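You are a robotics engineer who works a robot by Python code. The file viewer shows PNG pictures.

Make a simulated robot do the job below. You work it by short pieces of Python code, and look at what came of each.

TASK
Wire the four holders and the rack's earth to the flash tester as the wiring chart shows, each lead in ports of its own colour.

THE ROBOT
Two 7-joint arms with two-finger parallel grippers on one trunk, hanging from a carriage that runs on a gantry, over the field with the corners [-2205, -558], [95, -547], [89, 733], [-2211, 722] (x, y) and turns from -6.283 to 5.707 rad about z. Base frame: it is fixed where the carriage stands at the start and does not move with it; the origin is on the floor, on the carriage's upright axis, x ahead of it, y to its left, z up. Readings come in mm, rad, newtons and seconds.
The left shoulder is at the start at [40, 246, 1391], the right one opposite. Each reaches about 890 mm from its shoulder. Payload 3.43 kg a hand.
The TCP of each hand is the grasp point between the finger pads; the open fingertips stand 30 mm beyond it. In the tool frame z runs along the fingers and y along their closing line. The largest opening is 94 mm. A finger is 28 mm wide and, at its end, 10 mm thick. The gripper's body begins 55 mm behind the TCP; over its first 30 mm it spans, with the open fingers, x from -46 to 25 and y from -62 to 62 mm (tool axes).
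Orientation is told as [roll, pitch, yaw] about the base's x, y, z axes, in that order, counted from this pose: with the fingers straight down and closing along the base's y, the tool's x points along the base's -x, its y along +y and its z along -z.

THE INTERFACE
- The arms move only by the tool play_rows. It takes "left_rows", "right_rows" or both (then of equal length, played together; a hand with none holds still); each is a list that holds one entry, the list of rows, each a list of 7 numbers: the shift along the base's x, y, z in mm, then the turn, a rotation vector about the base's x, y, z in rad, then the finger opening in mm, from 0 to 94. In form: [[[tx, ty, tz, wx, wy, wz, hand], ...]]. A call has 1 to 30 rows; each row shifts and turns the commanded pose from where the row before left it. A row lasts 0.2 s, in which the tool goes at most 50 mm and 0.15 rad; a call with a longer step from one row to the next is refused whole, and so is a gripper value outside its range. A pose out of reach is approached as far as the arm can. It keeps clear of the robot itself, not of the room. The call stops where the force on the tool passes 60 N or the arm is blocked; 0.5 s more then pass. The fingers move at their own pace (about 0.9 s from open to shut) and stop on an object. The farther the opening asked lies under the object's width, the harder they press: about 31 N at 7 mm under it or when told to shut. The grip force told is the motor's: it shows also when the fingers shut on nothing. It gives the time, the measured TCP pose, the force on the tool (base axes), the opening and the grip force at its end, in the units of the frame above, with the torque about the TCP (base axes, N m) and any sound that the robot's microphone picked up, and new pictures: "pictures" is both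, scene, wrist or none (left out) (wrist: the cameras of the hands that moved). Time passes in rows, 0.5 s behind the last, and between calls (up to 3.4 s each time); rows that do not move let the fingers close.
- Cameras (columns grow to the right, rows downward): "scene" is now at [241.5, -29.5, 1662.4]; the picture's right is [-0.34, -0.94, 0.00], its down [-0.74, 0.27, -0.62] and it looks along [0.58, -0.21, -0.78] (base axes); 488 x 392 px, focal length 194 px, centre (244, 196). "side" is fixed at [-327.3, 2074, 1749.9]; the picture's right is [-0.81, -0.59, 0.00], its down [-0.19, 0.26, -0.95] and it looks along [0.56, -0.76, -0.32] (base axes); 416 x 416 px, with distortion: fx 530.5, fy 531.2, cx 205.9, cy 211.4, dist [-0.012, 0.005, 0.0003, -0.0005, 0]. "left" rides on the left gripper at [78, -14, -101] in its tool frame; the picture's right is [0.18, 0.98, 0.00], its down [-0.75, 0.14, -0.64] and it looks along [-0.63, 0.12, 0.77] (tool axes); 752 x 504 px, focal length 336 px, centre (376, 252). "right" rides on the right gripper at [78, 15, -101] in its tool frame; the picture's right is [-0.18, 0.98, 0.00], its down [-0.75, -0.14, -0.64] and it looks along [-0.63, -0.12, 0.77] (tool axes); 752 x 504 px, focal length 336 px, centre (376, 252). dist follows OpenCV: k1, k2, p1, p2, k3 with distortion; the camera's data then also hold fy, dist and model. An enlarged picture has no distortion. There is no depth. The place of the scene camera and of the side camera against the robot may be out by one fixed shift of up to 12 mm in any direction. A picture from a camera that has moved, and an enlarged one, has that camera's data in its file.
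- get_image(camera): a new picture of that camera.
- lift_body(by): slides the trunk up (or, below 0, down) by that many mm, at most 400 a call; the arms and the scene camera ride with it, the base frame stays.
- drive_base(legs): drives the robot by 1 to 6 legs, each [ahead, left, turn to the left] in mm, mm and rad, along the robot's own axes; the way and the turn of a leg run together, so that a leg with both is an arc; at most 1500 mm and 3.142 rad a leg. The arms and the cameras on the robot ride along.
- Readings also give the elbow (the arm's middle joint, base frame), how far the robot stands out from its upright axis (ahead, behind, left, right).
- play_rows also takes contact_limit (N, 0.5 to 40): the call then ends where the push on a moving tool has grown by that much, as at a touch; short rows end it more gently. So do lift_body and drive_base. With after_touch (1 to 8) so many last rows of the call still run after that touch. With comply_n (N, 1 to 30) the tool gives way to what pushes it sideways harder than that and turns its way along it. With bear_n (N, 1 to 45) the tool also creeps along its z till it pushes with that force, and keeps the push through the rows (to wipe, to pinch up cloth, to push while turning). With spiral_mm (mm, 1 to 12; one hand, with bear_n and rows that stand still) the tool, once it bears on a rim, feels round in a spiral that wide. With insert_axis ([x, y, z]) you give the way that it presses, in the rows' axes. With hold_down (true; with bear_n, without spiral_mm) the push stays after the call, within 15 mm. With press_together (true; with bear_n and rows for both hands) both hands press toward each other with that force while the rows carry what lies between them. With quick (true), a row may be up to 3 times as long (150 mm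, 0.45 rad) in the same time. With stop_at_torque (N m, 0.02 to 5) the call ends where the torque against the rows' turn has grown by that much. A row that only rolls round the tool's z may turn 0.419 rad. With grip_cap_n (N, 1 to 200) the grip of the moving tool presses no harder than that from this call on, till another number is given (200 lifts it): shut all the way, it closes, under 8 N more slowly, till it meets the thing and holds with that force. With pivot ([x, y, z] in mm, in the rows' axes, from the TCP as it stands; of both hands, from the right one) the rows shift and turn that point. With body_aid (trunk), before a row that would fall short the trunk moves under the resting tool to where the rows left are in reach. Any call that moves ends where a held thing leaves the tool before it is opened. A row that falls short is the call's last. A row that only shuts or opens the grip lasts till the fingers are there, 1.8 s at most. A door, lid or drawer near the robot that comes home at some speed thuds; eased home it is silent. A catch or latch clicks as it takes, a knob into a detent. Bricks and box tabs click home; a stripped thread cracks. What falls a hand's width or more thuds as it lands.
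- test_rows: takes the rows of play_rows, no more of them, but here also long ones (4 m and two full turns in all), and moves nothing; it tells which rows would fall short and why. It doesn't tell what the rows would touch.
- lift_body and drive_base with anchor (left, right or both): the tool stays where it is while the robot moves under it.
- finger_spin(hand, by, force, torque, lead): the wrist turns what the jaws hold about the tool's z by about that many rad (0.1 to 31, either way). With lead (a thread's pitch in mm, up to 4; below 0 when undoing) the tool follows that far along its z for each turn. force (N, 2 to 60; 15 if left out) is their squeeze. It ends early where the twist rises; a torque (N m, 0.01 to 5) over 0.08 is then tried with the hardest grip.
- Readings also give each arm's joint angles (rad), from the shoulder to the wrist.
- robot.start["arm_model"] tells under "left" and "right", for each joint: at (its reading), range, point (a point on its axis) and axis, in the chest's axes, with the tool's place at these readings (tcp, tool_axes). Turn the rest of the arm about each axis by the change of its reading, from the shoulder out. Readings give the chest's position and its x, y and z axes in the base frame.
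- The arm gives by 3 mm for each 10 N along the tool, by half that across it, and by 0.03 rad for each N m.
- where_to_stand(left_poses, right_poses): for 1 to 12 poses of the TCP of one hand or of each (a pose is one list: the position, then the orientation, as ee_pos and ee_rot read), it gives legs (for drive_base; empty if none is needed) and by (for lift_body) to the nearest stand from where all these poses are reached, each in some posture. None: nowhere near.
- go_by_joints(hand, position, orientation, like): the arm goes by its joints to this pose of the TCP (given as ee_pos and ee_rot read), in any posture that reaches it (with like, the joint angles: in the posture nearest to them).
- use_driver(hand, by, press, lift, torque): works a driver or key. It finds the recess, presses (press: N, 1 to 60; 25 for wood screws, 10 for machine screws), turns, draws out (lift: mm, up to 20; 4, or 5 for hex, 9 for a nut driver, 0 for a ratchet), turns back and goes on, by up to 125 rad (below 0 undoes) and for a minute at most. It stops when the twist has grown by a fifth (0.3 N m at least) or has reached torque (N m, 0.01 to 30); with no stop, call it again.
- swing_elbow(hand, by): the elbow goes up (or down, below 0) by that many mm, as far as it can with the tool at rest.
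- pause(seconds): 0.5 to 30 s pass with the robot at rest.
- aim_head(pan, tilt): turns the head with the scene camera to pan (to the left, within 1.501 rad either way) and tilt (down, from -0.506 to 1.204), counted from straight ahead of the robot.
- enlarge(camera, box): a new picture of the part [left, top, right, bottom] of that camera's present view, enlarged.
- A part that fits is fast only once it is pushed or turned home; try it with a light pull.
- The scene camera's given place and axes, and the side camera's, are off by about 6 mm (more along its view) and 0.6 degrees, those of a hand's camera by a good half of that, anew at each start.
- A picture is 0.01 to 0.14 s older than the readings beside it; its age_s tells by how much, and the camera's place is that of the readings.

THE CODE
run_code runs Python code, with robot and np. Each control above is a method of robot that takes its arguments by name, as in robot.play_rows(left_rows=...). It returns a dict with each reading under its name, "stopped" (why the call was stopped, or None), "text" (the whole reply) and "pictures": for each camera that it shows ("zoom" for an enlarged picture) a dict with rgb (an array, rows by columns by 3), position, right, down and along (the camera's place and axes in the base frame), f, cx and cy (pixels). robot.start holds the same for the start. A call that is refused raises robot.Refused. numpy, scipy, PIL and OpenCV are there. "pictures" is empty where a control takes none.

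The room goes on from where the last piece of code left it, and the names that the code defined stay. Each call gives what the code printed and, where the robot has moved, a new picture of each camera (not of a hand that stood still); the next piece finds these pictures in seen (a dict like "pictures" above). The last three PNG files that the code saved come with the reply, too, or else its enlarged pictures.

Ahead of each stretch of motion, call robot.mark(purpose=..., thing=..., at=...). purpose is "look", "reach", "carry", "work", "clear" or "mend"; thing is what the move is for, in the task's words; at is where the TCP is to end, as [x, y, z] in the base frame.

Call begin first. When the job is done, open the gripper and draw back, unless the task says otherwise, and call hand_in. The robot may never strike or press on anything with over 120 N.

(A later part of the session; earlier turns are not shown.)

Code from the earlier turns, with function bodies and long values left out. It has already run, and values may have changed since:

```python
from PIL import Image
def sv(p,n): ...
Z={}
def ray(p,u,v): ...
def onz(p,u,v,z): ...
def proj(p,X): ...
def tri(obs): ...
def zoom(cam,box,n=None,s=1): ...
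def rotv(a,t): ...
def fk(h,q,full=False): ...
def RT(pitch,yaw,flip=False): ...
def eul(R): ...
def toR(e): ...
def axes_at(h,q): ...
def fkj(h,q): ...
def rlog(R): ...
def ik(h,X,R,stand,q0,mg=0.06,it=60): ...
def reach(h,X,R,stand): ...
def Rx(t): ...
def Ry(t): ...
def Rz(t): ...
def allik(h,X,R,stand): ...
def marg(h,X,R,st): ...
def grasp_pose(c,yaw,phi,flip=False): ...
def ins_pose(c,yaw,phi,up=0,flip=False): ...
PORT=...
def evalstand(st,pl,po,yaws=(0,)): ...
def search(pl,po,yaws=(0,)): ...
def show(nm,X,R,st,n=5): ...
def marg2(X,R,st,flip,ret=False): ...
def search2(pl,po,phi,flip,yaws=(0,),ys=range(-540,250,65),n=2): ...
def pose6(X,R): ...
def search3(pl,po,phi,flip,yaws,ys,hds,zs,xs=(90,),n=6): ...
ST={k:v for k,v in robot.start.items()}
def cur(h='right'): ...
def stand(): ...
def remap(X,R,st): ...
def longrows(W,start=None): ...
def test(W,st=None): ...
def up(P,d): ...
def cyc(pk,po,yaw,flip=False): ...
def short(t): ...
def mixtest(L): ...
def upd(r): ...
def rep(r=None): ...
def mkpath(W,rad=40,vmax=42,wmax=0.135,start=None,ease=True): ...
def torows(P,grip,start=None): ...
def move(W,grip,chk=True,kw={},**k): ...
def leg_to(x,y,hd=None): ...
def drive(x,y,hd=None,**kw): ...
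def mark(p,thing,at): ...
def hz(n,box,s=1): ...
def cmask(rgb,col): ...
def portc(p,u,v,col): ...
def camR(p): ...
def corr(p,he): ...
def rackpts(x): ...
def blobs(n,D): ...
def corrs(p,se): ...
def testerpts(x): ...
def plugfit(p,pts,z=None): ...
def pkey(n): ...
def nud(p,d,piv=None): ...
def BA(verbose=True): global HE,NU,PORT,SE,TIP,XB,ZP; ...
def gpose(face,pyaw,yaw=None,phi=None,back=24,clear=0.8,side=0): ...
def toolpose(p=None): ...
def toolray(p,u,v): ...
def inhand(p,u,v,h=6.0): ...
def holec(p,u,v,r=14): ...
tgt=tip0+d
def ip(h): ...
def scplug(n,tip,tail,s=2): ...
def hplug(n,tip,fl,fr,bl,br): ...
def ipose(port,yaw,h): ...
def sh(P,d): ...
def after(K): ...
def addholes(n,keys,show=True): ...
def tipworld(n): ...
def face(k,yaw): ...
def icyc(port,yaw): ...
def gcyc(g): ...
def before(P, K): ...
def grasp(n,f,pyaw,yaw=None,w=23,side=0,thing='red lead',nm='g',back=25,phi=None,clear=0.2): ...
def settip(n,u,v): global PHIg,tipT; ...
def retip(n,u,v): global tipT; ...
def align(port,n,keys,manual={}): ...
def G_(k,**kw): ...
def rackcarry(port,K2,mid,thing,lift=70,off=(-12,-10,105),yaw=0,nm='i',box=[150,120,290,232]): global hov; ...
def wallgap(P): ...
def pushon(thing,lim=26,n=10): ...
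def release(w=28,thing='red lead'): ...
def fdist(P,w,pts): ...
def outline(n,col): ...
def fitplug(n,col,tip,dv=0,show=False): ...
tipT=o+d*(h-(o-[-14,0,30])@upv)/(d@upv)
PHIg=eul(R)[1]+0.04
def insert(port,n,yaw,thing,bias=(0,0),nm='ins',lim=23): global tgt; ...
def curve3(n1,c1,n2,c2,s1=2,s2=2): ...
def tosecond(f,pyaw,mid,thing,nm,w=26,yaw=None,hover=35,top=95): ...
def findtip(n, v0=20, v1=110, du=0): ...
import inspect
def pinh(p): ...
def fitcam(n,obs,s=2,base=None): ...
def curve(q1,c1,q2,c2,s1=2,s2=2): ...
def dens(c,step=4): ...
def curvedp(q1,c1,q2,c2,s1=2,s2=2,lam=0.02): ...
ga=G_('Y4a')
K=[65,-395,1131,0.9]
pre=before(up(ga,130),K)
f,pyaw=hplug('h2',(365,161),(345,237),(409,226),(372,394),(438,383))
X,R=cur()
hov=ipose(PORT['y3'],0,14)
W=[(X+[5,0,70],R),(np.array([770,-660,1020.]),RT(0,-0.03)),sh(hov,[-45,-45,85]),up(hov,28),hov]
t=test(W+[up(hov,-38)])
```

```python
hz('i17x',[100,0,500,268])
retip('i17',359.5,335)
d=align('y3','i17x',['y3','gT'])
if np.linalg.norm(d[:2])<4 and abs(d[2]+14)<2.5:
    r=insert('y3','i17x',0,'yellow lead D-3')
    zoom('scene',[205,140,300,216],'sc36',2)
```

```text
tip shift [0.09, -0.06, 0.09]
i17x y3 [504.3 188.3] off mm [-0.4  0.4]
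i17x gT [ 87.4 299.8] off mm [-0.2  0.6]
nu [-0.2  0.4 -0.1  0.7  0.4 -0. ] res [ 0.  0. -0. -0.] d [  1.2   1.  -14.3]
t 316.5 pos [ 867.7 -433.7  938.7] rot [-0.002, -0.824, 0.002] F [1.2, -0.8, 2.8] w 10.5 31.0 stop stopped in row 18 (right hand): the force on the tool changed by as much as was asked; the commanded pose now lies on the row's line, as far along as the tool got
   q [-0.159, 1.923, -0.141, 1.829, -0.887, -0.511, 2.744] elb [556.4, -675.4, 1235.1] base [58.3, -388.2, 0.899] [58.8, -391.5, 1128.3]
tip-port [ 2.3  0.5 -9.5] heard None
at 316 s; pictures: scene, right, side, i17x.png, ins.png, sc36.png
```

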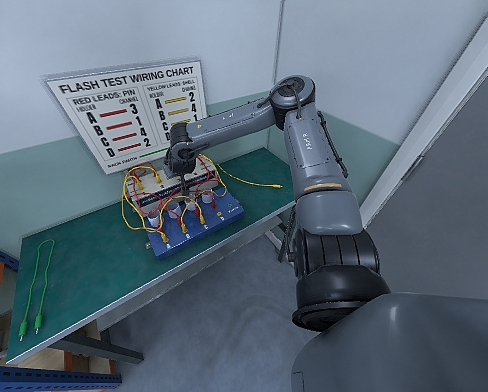

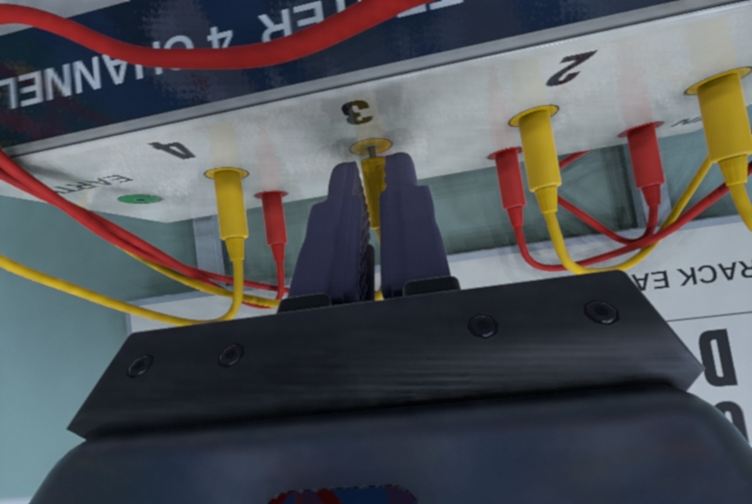

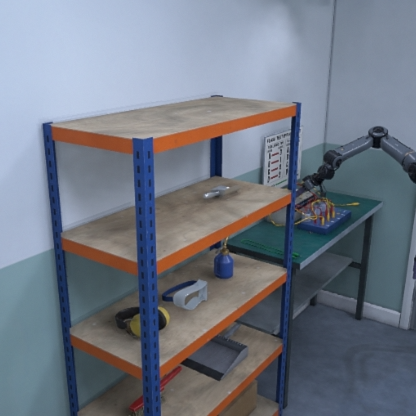

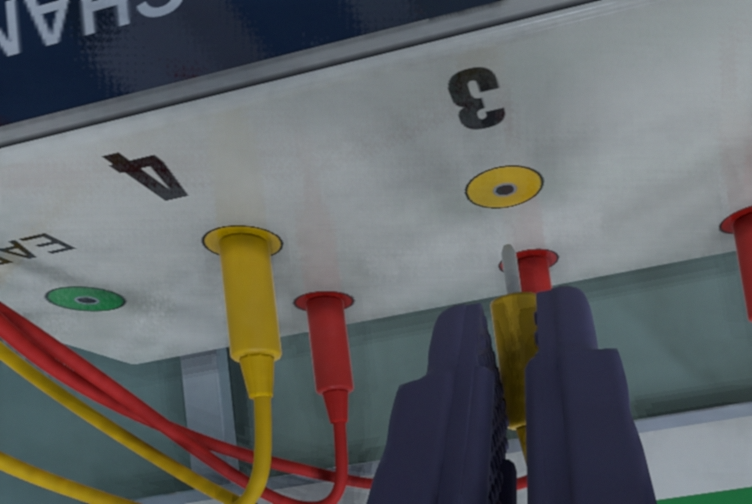

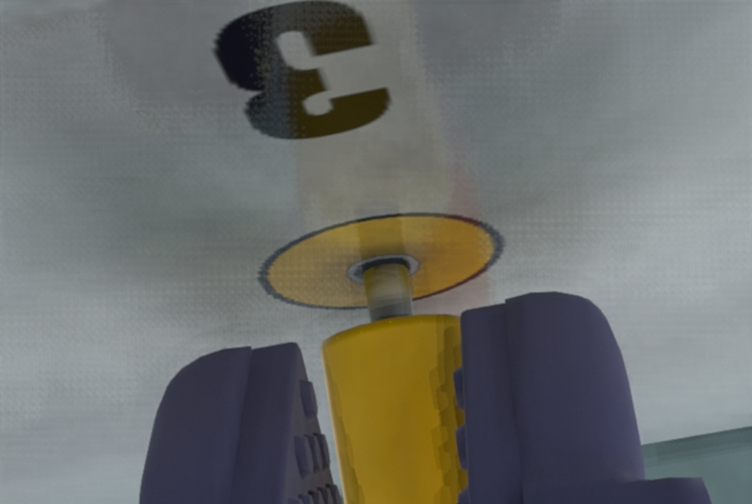

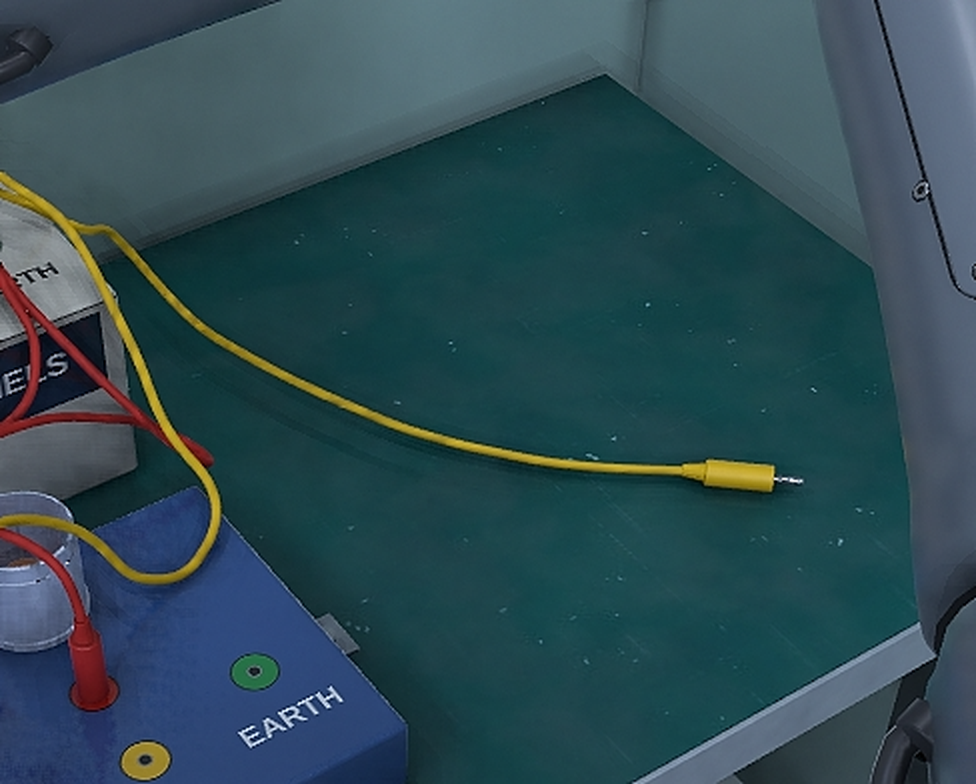

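```python
r=pushon('yellow lead D-3',lim=27,n=11)
```

```text
t 319.4 pos [ 867.8 -433.1  935.9] rot [-0.014, -0.839, 0.005] F [-1.8, -2.3, 2.8] w 10.9 31.3 stop stopped in row 11 (right hand): the force on the tool changed by as much as was asked; the commanded pose now lies on the row's line, as far along as the tool got
   q [-0.171, 1.913, -0.127, 1.836, -0.89, -0.543, 2.744] elb [559.0, -673.9, 1233.6] base [58.3, -388.2, 0.899] [58.3, -391.7, 1128.2]
    {"right joints allow a turn about the tool's z of": [0.349, -6.109], 'stopped in row 11 (right hand)': "the force on the tool changed by as much as was asked; the commanded pose now lies on the row's line, as far along as the tool got"}
tip-port [  3.2   0.5 -11.9] heard None
at 319 s; pictures: scene, side, ins.png
```

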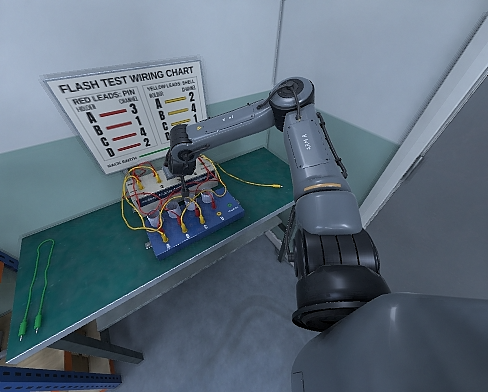

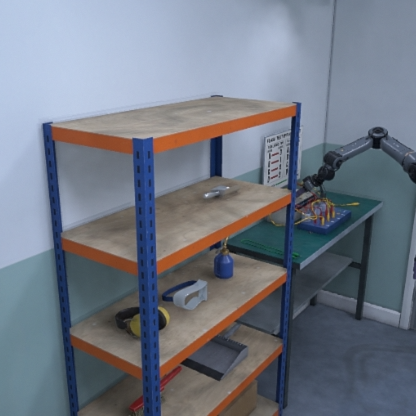

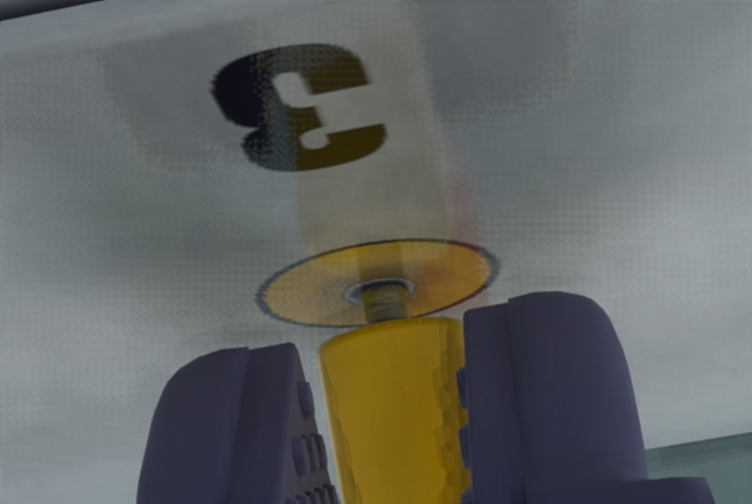

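```python
zoom('side',[285,165,335,215],'sd6',2)
zoom('scene',[165,160,205,192],'sc37',2)
hz('insw',[320,120,430,250])
X,R=cur();print(X,eul(R),ST['right_contact_force'],ST['right_wrist_torque'])
```

```text
[ 867.8 -433.1  935.9] [-0.  -0.8  0. ] [-1.8, -2.3, 2.8] [-0.09, -0.11, -0.05]
at 319 s; pictures: sd6.png, sc37.png, insw.png
```

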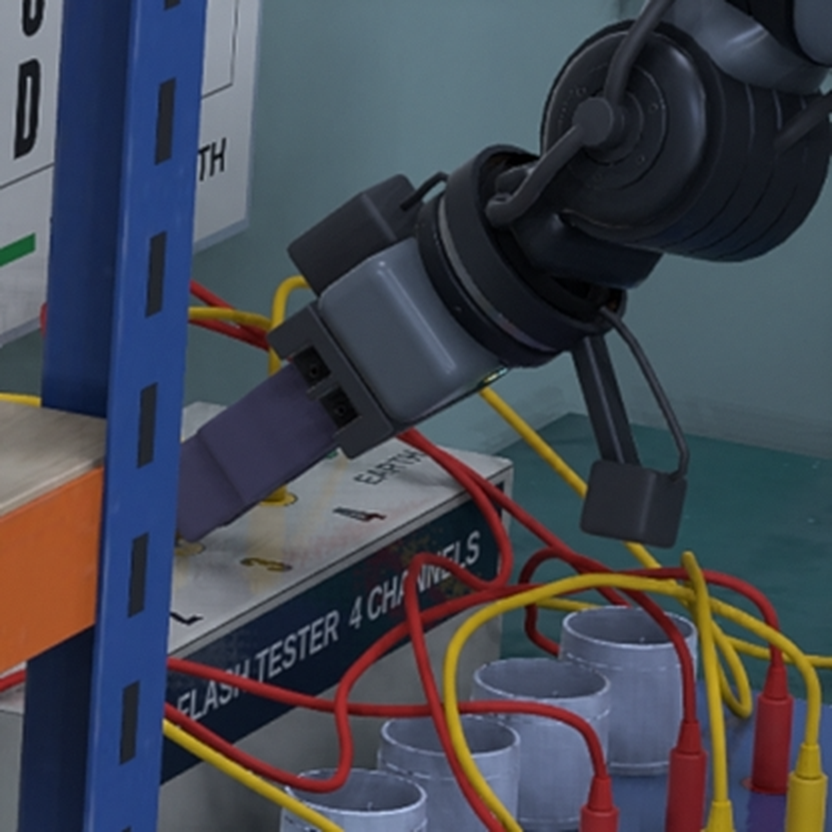

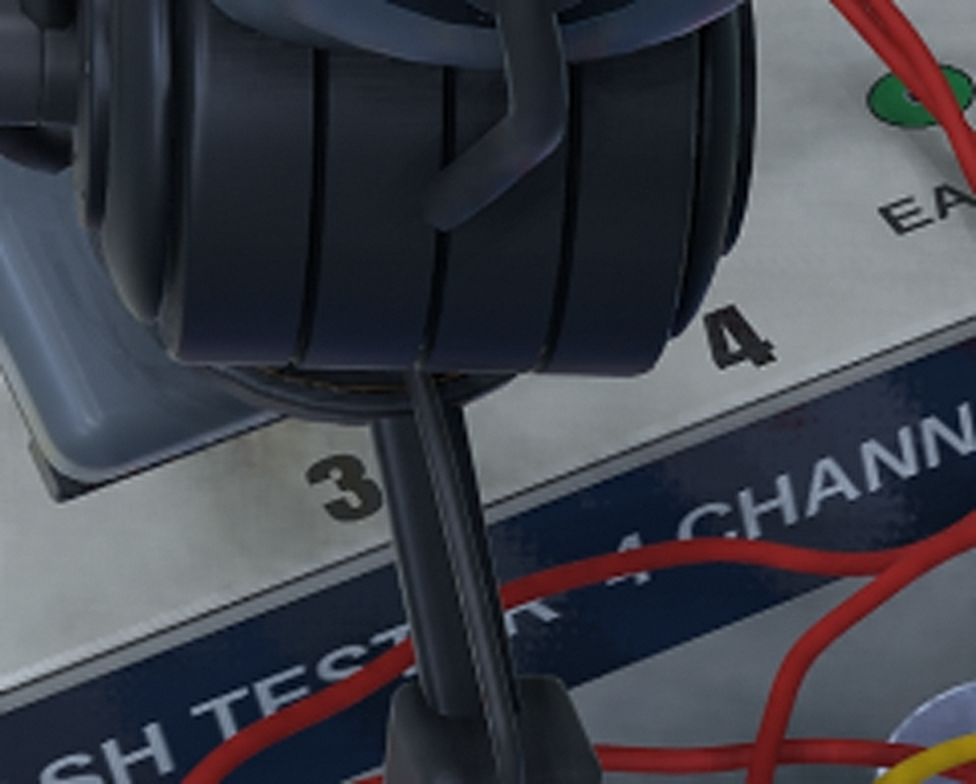

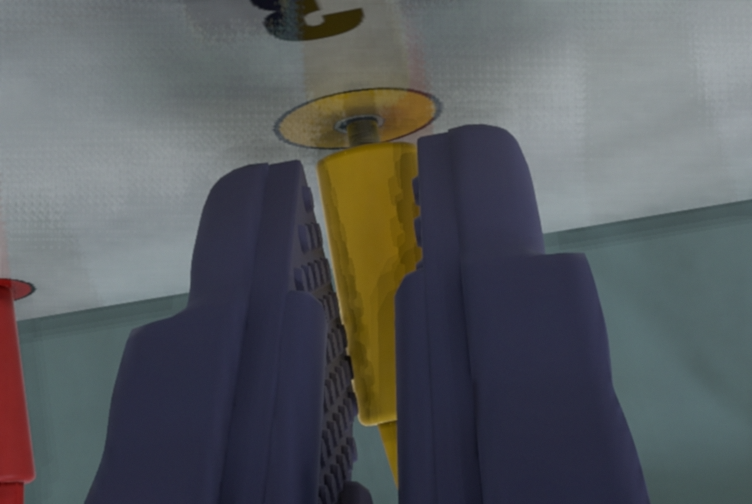

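```python
X,R=cur();ax=RT(PHIg,0).T@[1,0,0.]
gc=X+R@(tipT+32*ax)-tgt;print('grip centre off',gc)
mark('work','yellow lead D-3',X+[-2,-1,-5])
rows=[[-1.2,-0.5,0,0.007,0,0,0],[-1.2,-0.5,-0.5,0.007,0,0,0]]+[[-0.08,0,-1.5,0,0,0,0]]*13
r=upd(robot.play_rows(right_rows=[rows],contact_limit=28));rep(r)
X,R=cur();print('tip-port',X+R@tipT-tgt,'gc',X+R@(tipT+32*ax)-tgt,'heard',r.get('heard'));hz('ins',[310,100,430,190]);
```

```text
grip centre off [ 1.9  0.8 20. ]
t 322.6 pos [ 866.8 -433.6  929.1] rot [0.014, -0.871, -0.02] F [-4.5, -4.9, 26.2] w 10.6 30.3 stop None
   q [-0.15, 1.888, -0.164, 1.859, -0.857, -0.604, 2.745] elb [557.2, -678.6, 1225.0] base [58.2, -388.2, 0.899] [61.6, -391.6, 1128.6]
    {"right joints allow a turn about the tool's z of": [0.349, -6.109], 'heard': 'snap'}
tip-port [  3.7   0.8 -17.8] gc [ 1.4  0.5 14.1] heard snap
at 323 s; pictures: scene, right, side, ins.png
```

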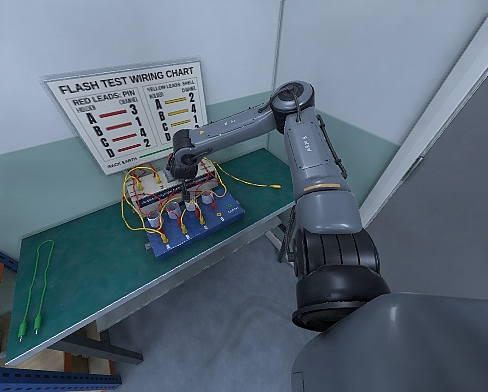

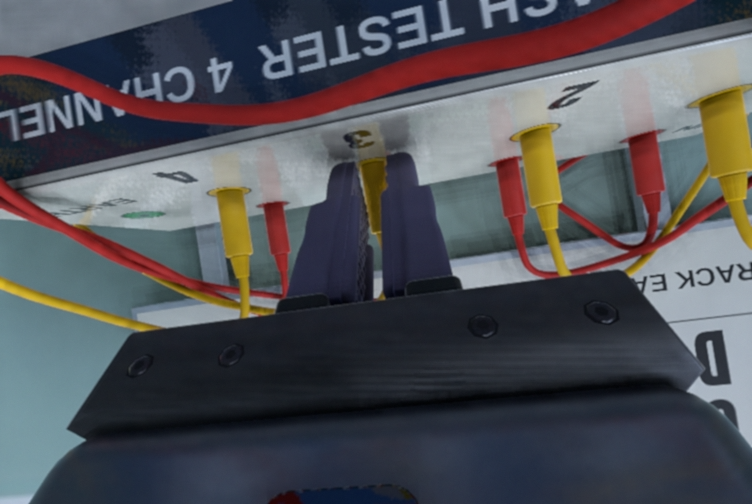

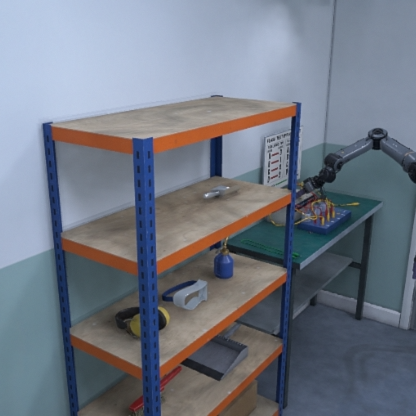

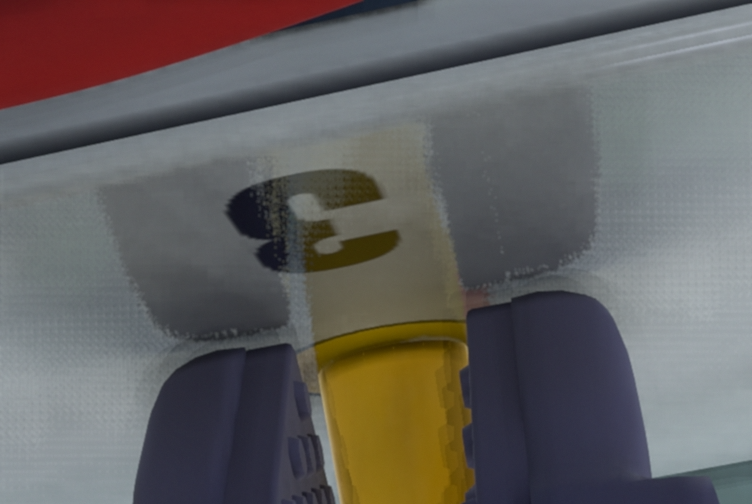

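```python
zoom('scene',[205,140,300,216],'sc38',2)
f,pyaw=scplug('sc36',(803,482),(681,472));print(f,pyaw)
X,R=cur()
for yaw in (pyaw,pyaw-0.2):
    g=gpose(f,pyaw,yaw,back=25)
    W=[(X-42*R[:,2]+[0,0,50],R),(np.array([780,-600,1035.]),RT(0,0.35)),up(g,95),up(g,35),g]
    print(g[0],g[0]-190*g[1][:,2],test(W))
```

```text
[ 678.1 -822.   806.5] 0.8652822964683049
[ 701.2 -794.7  832.5] [ 786.8 -694.3  969.2] every row is in reach
[ 702.7 -796.3  832.5] [ 806.6 -714.8  969.2] every row is in reach
at 323 s; pictures: scene, side, sc38.png
```

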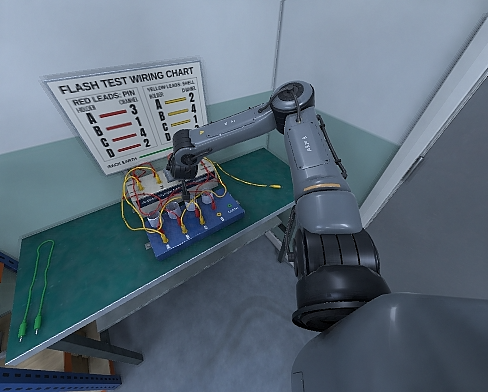

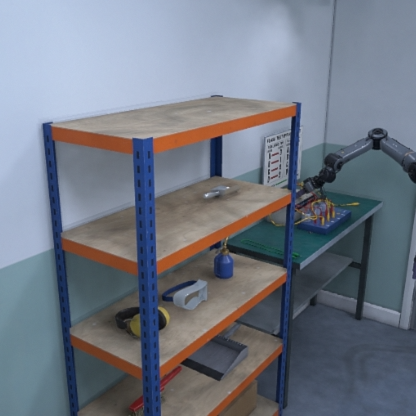

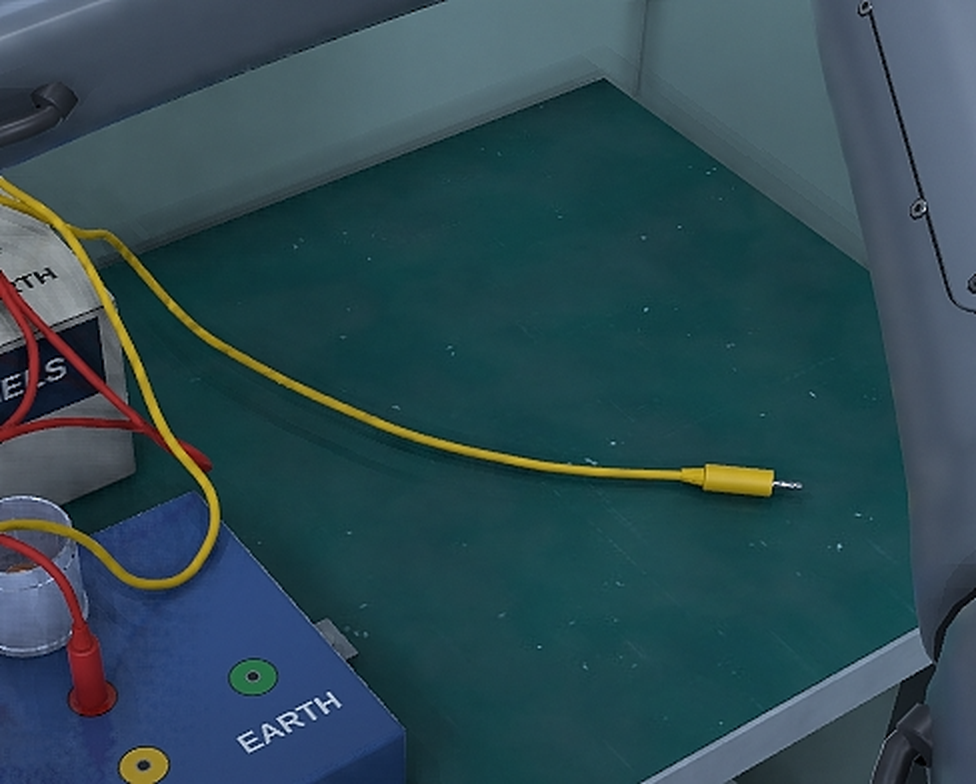

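```python
tosecond(f,pyaw,[(np.array([780,-600,1035.]),RT(0,0.35))],'yellow lead D-3','h3')
zoom('scene',[130,130,290,258],'sc39',2);
```

```text
[ 678.1 -822.   806.5] 0.8652822964683049
every row is in reach
t 327.6 pos [ 698.  -798.1  863.5] rot [-0.001, 0.779, 0.864] F [-0.4, 0.6, -0.5] w 26.3 0.2 stop None
   q [-0.677, 2.114, -0.66, 1.335, -1.182, 0.67, 1.276] elb [583.6, -606.9, 1232.7] base [58.2, -388.2, 0.899] [57.9, -391.2, 1127.4]
    {"right joints allow a turn about the tool's z of": [1.745, -5.061]}
at 328 s; pictures: scene, right, side, h3.png, sc39.png
```

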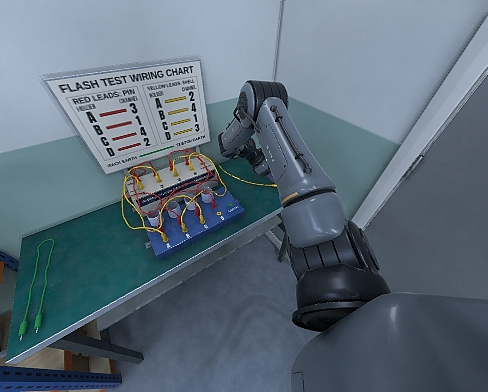

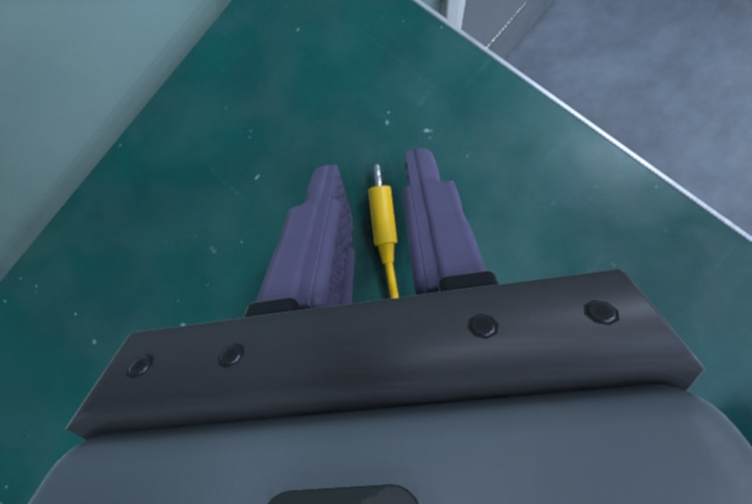

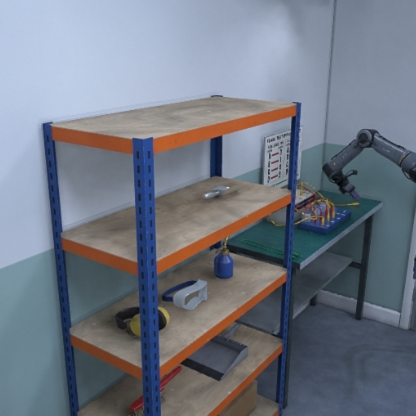

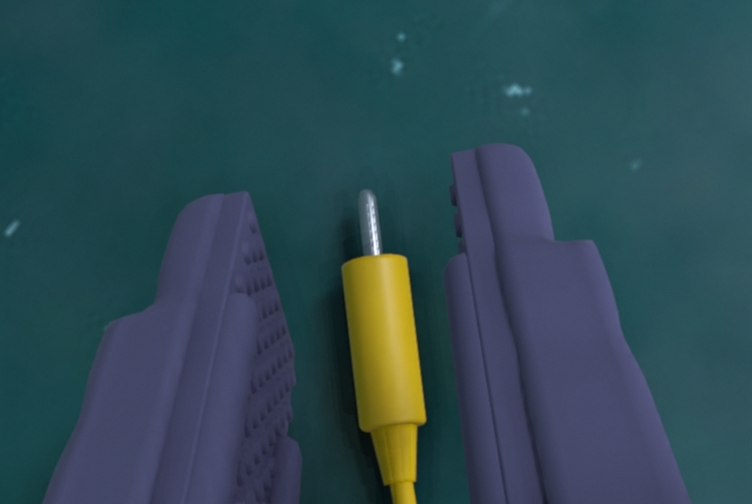

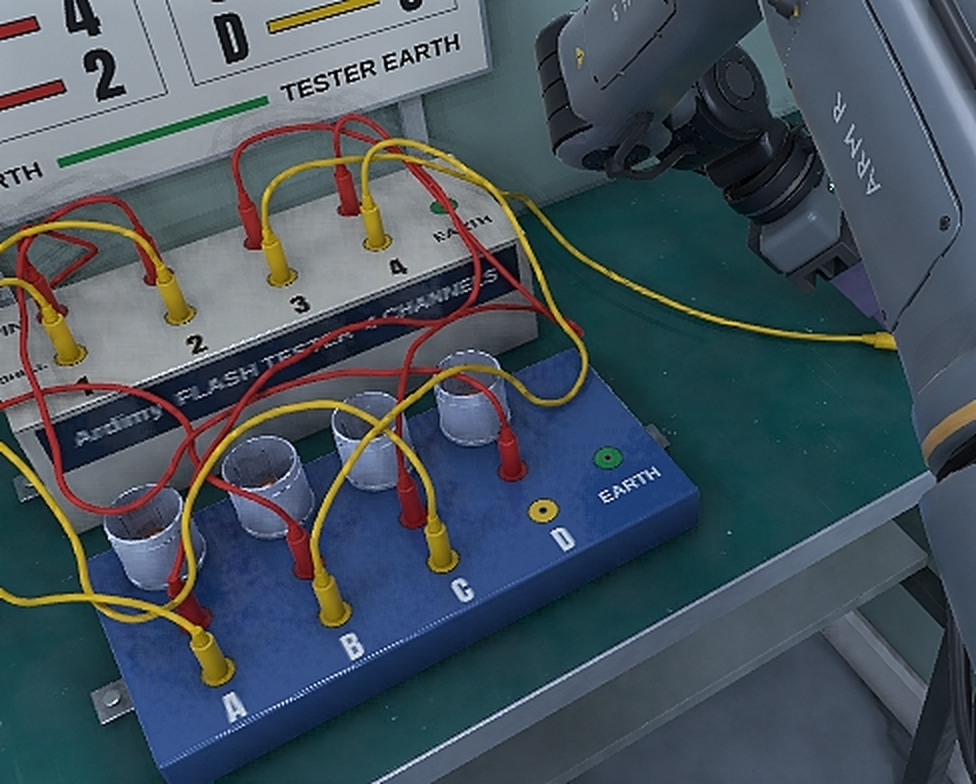

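```python
f,pyaw=hplug('h3',(367,189),(341,265),(407,258),(360,430),(427,421))
grasp('h3',f,pyaw,w=24,nm='g',clear=0.3,thing='yellow lead D-3')
print(findtip('g'));settip('g',*findtip('g'))
for K2 in ([-100,-270,1131,0.9],[-100,-300,1131,0.9],[-80,-270,1131,0.9],[-100,-330,1131,0.9]):
    hov=ipose(PORT['yD'],0,14)
    pre=before(sh(hov,(-12,-10,100)),K2)
    X,R=cur()
    print(K2,pre[0],mixtest([(p,stand()) for p in [(X+[5,0,70],R),(np.array([740,-720,985.]),RT(0.05,0.45)),pre]]+[(p,K2) for p in [hov,up(hov,-38),sh(hov,[-32,0,20])]]))
```

```text
pin 13.6 body 30.2 dia 12.1 yaw 0.834 [ 678.7 -822.6  806.5]
t 329.5 pos [ 703.8 -796.5  831.9] rot [0.001, 0.765, 0.843] F [-0.8, 0.5, -0.2] w 24.3 0.0 stop None
   q [-0.81, 2.058, -0.546, 1.251, -1.166, 0.684, 1.299] elb [596.8, -609.9, 1209.1] base [58.3, -388.2, 0.899] [57.8, -391.2, 1127.4]
    {"right joints allow a turn about the tool's z of": [1.745, -4.887]}
corner [ 696.7 -804.5  800.6]
t 330.5 pos [ 703.6 -797.   831.9] rot [0.001, 0.763, 0.843] F [-0.4, -0.6, 0.0] w 10.7 31.2 stop None
   q [-0.808, 2.056, -0.548, 1.253, -1.166, 0.682, 1.299] elb [596.8, -609.9, 1209.1] base [58.3, -388.2, 0.899] [57.8, -391.2, 1127.4]
    {'left_mean force': [0.19, -0.15, 0.07], 'right_mean force': [-0.01, -0.12, -0.21], "right joints allow a turn about the tool's z of": [1.745, -4.887]}
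corner [ 696.7 -805.   801.1]
(np.float64(356.00970873786406), np.int64(60))
tipT [17.9 -0.1 53. ] h 5.4 phi 0.762
[-100, -270, 1131, 0.9] [ 788.3 -635.7  995. ] ok
[-100, -300, 1131, 0.9] [ 788.3 -605.7  995. ] ok
[-80, -270, 1131, 0.9] [ 768.3 -635.7  995. ] ok
[-100, -330, 1131, 0.9] [ 788.3 -575.7  995. ] ok
at 331 s; pictures: scene, right, side, g.png
```

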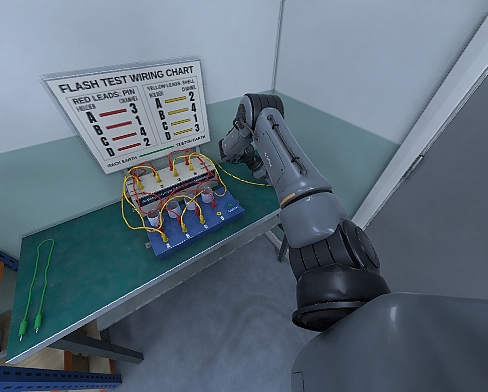

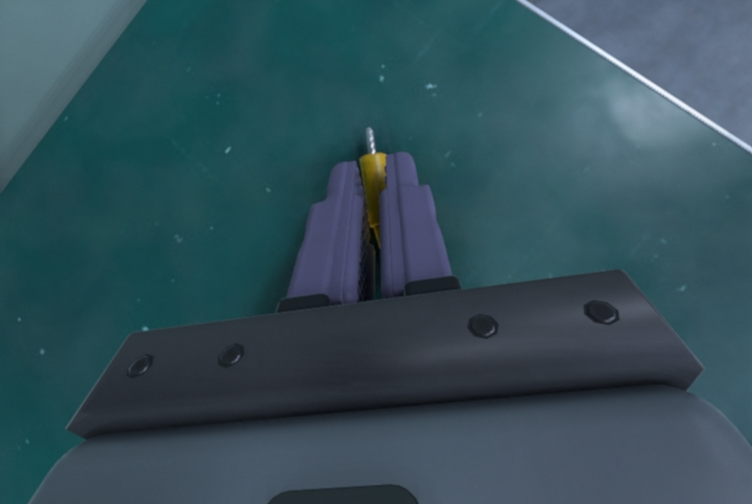

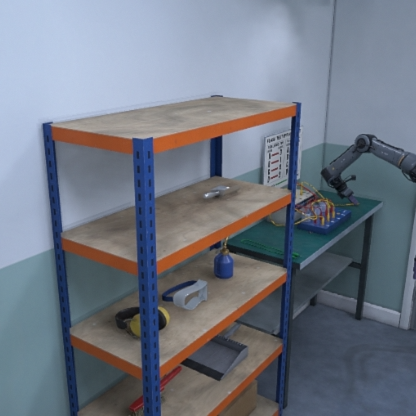

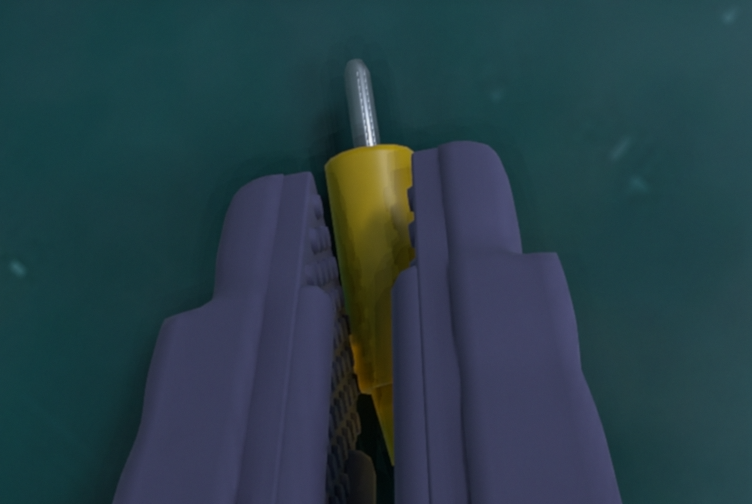

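```python
rackcarry('yD',[-100,-270,1131,0.9],[(np.array([740,-720,975.]),RT(0.05,0.45))],'yellow lead D-3',off=(-12,-10,95),nm='i18',box=[160,120,290,224])
hz('i18x',[150,0,550,268]);
```

```text
[ 788.3 -635.7  990. ] ok
t 334.1 pos [ 788.5 -634.   989.5] rot [0.008, -0.808, -0.01] F [-0.4, -0.7, -0.4] w 10.7 30.9 stop None
   q [0.908, 2.335, -1.201, 2.114, -0.672, -0.304, 2.396] elb [382.7, -803.4, 1269.9] base [58.3, -388.2, 0.899] [58.4, -390.9, 1129.1]
    {"right joints allow a turn about the tool's z of": [0.698, -5.585]}
t 336.0 pos [ 630.4 -516.1  988.4] rot [0.005, -0.807, -0.008] F [-0.5, 0.5, 0.0] w 10.7 31.2 stop None
   q [0.908, 2.334, -1.203, 2.112, -0.672, -0.302, 2.393] elb [227.3, -688.1, 1271.2] base [-99.5, -270.5, 0.904] [-98.8, -273.3, 1129.6]
t 337.4 pos [ 641.9 -503.9  900.4] rot [0.005, -0.807, -0.008] F [0.7, -0.5, -0.2] w 10.7 31.1 stop None
   q [0.894, 2.173, -1.414, 2.053, -0.469, -0.459, 2.327] elb [272.8, -679.9, 1235.7] base [-99.9, -270.3, 0.904] [-98.6, -273.4, 1129.6]
    {"right joints allow a turn about the tool's z of": [0.698, -5.934]}
at 337 s; pictures: scene, right, left, side, i18w.png, i18s.png, i18x.png
```

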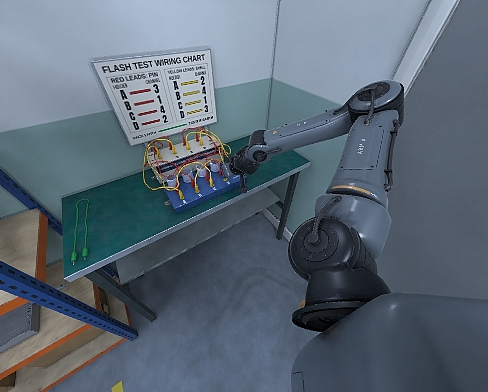

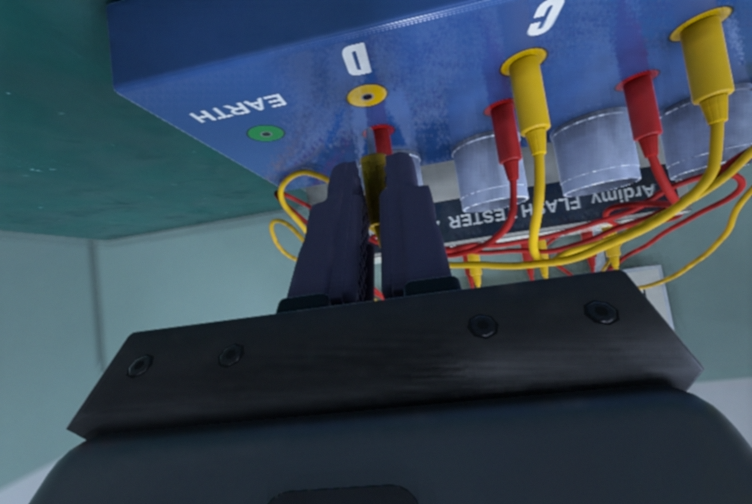

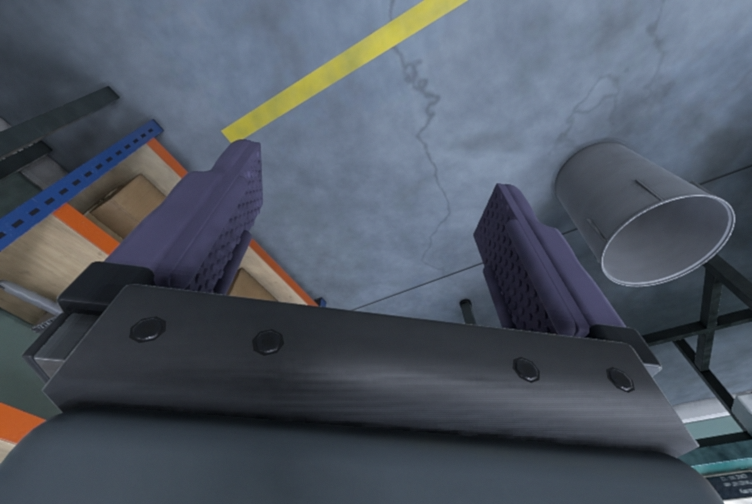

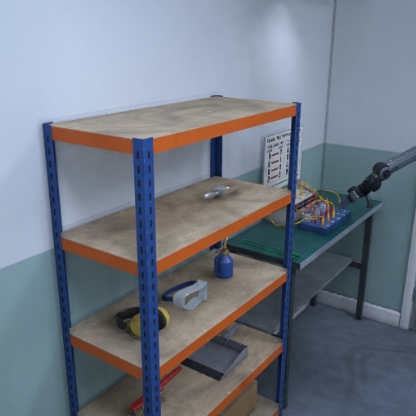

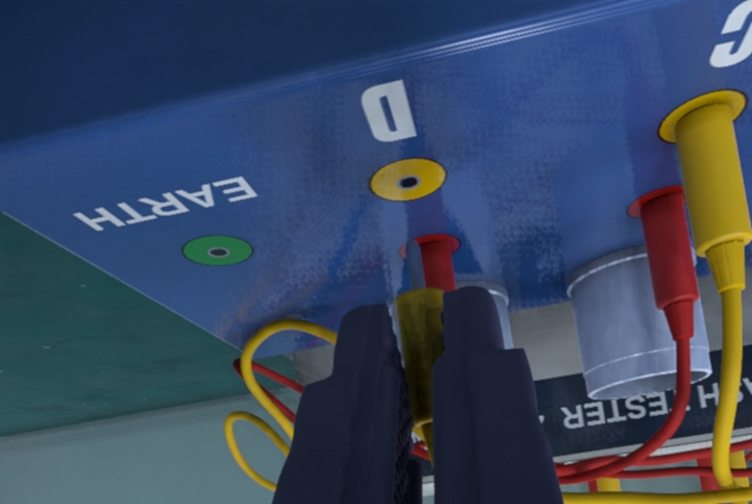

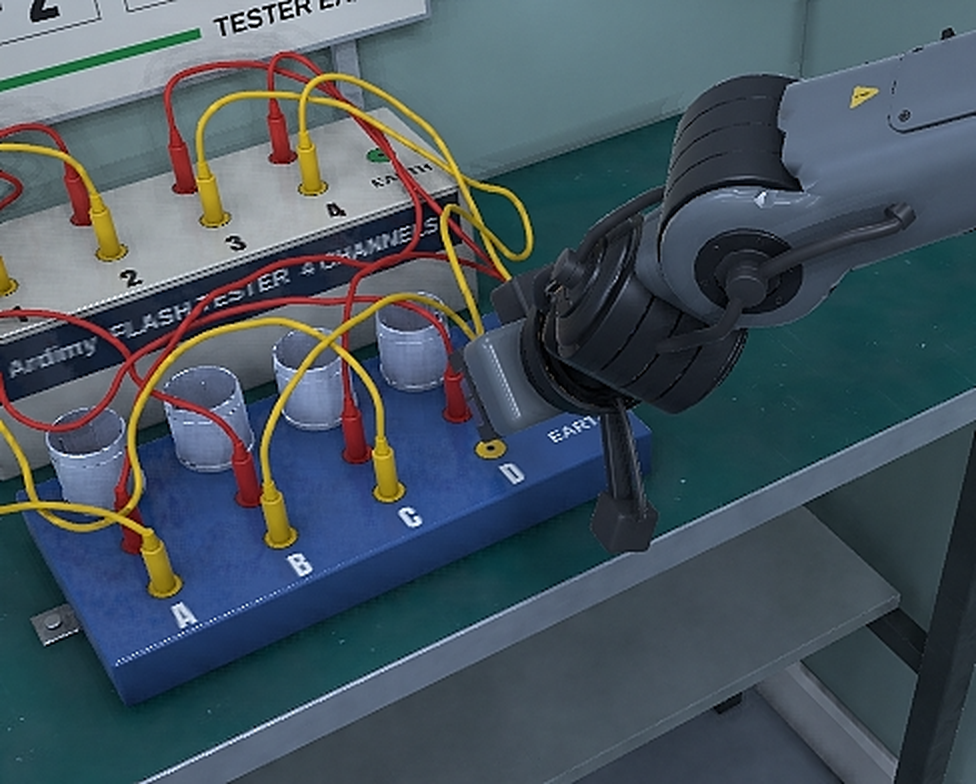

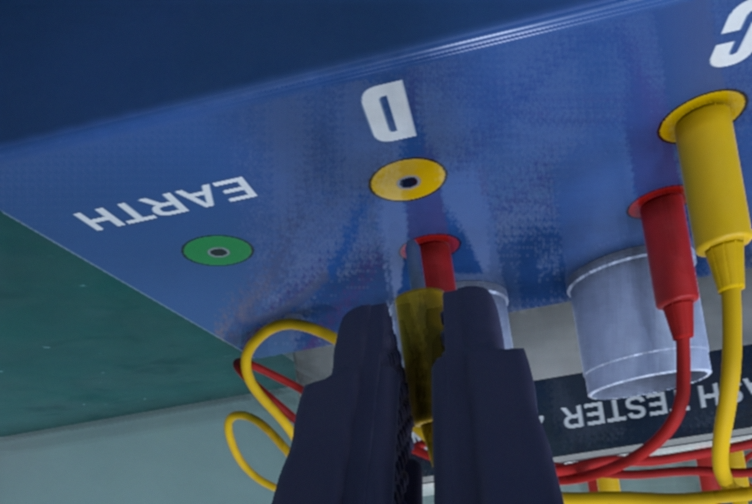

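```python
im=Z['i18']['rgb'];Image.fromarray(np.clip(im[200:460,260:460].astype(float)*1.6,0,255).astype('uint8')).resize((600,780),Image.LANCZOS).save('c.png')
d=align('yD','i18w',['yD','gE'])
```

```text
i18w yD [408.4 181. ] off mm [0.9 0.8]
i18w gE [218.2 251.3] off mm [1.1 0.6]
nu [-0.6 -0.5 -0.3 -0.4  0.8 -0.6] res [-0.  -0.1 -0.   0. ] d [  0.3   1.2 -14.8]
at 337 s; pictures: c.png
```

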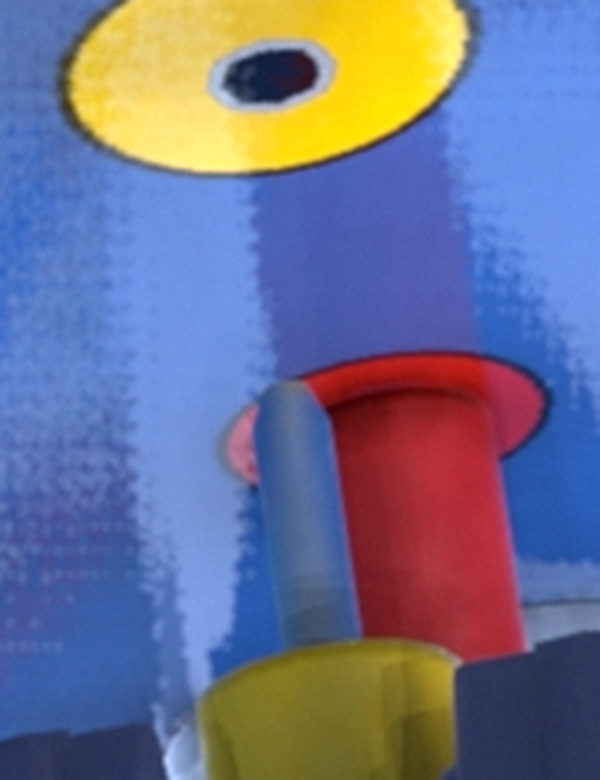

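```python
retip('i18',260+287/3,200+380/3)
d=align('yD','i18w',['yD','gE'])
r=insert('yD','i18w',0,'yellow lead D-3',lim=25,bias=(-0.3,0))
```

```text
tip shift [0.21, -0.0, 0.2]
i18w yD [408.4 181. ] off mm [0.9 0.8]
i18w gE [218.2 251.3] off mm [1.1 0.6]
nu [-0.6 -0.5 -0.3 -0.4  0.8 -0.6] res [-0.  -0.1 -0.   0. ] d [  0.3   1.2 -14.5]
t 341.9 pos [ 643.8 -503.5  869.9] rot [-0.008, -0.826, 0.008] F [2.0, -1.5, 1.1] w 10.7 31.4 stop stopped in row 20 (right hand): the force on the tool changed by as much as was asked; the commanded pose now lies on the row's line, as far along as the tool got
   q [0.88, 2.122, -1.503, 2.035, -0.351, -0.524, 2.279] elb [285.2, -674.4, 1225.9] base [-99.8, -270.3, 0.904] [-97.6, -274.9, 1127.9]
tip-port [  2.8  -1.1 -15.5] heard snap
at 342 s; pictures: scene, right, side, ins.png
```

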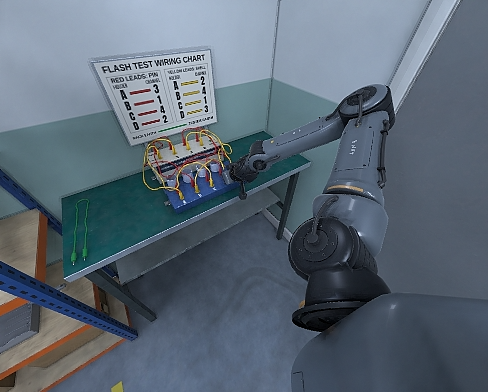

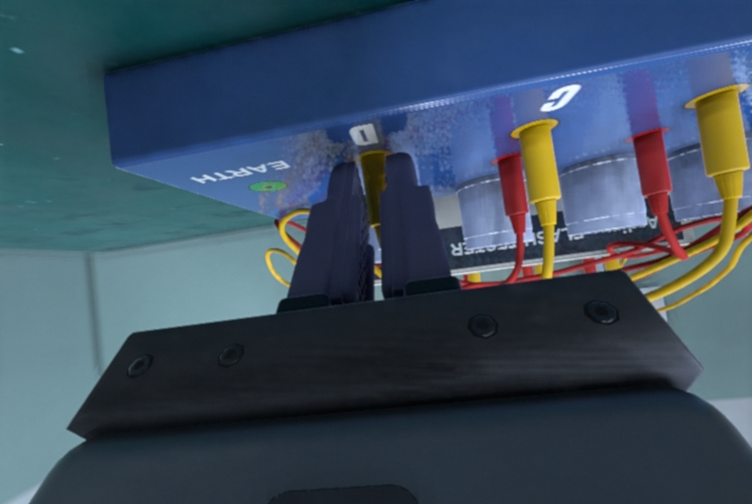

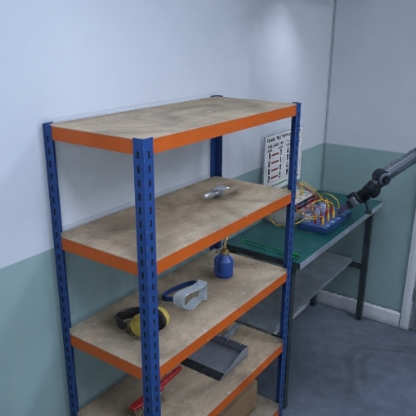

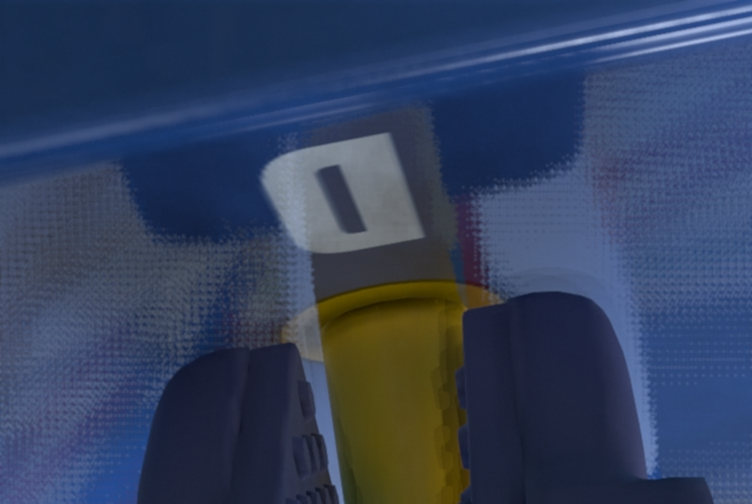

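```python
import types
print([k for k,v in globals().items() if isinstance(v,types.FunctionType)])
print(ST['left_ee_pos'],ST['left_elbow'],ST['stands out'])
zoom('scene',[0,160,160,288],'sc40',2)
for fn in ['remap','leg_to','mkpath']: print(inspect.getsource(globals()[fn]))
```

```text
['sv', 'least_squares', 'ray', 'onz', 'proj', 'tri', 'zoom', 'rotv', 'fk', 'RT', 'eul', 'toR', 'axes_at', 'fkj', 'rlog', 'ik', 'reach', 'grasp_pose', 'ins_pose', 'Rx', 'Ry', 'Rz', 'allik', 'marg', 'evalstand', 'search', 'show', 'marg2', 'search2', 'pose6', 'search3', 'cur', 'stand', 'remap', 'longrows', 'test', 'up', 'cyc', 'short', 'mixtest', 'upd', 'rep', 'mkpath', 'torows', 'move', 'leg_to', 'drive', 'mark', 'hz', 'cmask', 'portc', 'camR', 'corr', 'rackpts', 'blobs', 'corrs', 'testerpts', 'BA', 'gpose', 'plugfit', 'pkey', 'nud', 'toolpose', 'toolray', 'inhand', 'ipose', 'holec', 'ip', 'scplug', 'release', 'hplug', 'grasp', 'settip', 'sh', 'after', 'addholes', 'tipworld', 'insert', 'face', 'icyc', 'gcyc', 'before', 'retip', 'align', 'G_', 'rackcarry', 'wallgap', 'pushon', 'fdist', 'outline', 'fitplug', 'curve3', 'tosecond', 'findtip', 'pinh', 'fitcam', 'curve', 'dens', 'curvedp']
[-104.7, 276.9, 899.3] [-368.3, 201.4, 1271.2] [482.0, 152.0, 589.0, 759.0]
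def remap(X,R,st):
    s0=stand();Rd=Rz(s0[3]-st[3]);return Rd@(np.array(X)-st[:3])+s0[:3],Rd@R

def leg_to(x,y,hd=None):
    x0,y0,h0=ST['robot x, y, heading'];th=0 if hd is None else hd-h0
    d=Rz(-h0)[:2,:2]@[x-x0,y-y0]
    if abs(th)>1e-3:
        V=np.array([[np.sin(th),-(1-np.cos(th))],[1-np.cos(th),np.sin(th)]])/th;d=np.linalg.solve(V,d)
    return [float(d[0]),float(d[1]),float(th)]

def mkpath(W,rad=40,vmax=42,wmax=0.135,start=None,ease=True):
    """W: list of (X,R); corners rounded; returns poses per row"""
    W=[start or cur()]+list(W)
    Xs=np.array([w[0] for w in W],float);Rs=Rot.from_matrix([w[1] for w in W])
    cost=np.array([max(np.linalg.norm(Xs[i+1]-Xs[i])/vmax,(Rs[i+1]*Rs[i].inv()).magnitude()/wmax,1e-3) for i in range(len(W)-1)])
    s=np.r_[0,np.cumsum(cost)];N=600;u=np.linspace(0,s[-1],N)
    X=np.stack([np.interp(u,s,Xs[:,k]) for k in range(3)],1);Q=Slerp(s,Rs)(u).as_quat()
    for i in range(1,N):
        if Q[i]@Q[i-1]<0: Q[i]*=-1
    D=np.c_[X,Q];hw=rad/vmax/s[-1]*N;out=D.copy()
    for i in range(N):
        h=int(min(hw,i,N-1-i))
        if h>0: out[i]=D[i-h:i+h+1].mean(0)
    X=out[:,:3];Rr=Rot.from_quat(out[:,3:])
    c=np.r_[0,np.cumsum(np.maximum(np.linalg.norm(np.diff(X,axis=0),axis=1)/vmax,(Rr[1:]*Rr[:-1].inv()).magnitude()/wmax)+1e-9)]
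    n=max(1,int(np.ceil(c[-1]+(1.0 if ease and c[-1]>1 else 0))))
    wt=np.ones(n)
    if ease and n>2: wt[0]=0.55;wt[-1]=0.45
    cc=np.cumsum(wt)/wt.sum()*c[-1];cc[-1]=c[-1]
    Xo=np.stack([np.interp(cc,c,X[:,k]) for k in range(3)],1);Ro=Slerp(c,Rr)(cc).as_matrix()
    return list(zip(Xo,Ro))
at 342 s; pictures: sc40.png
```

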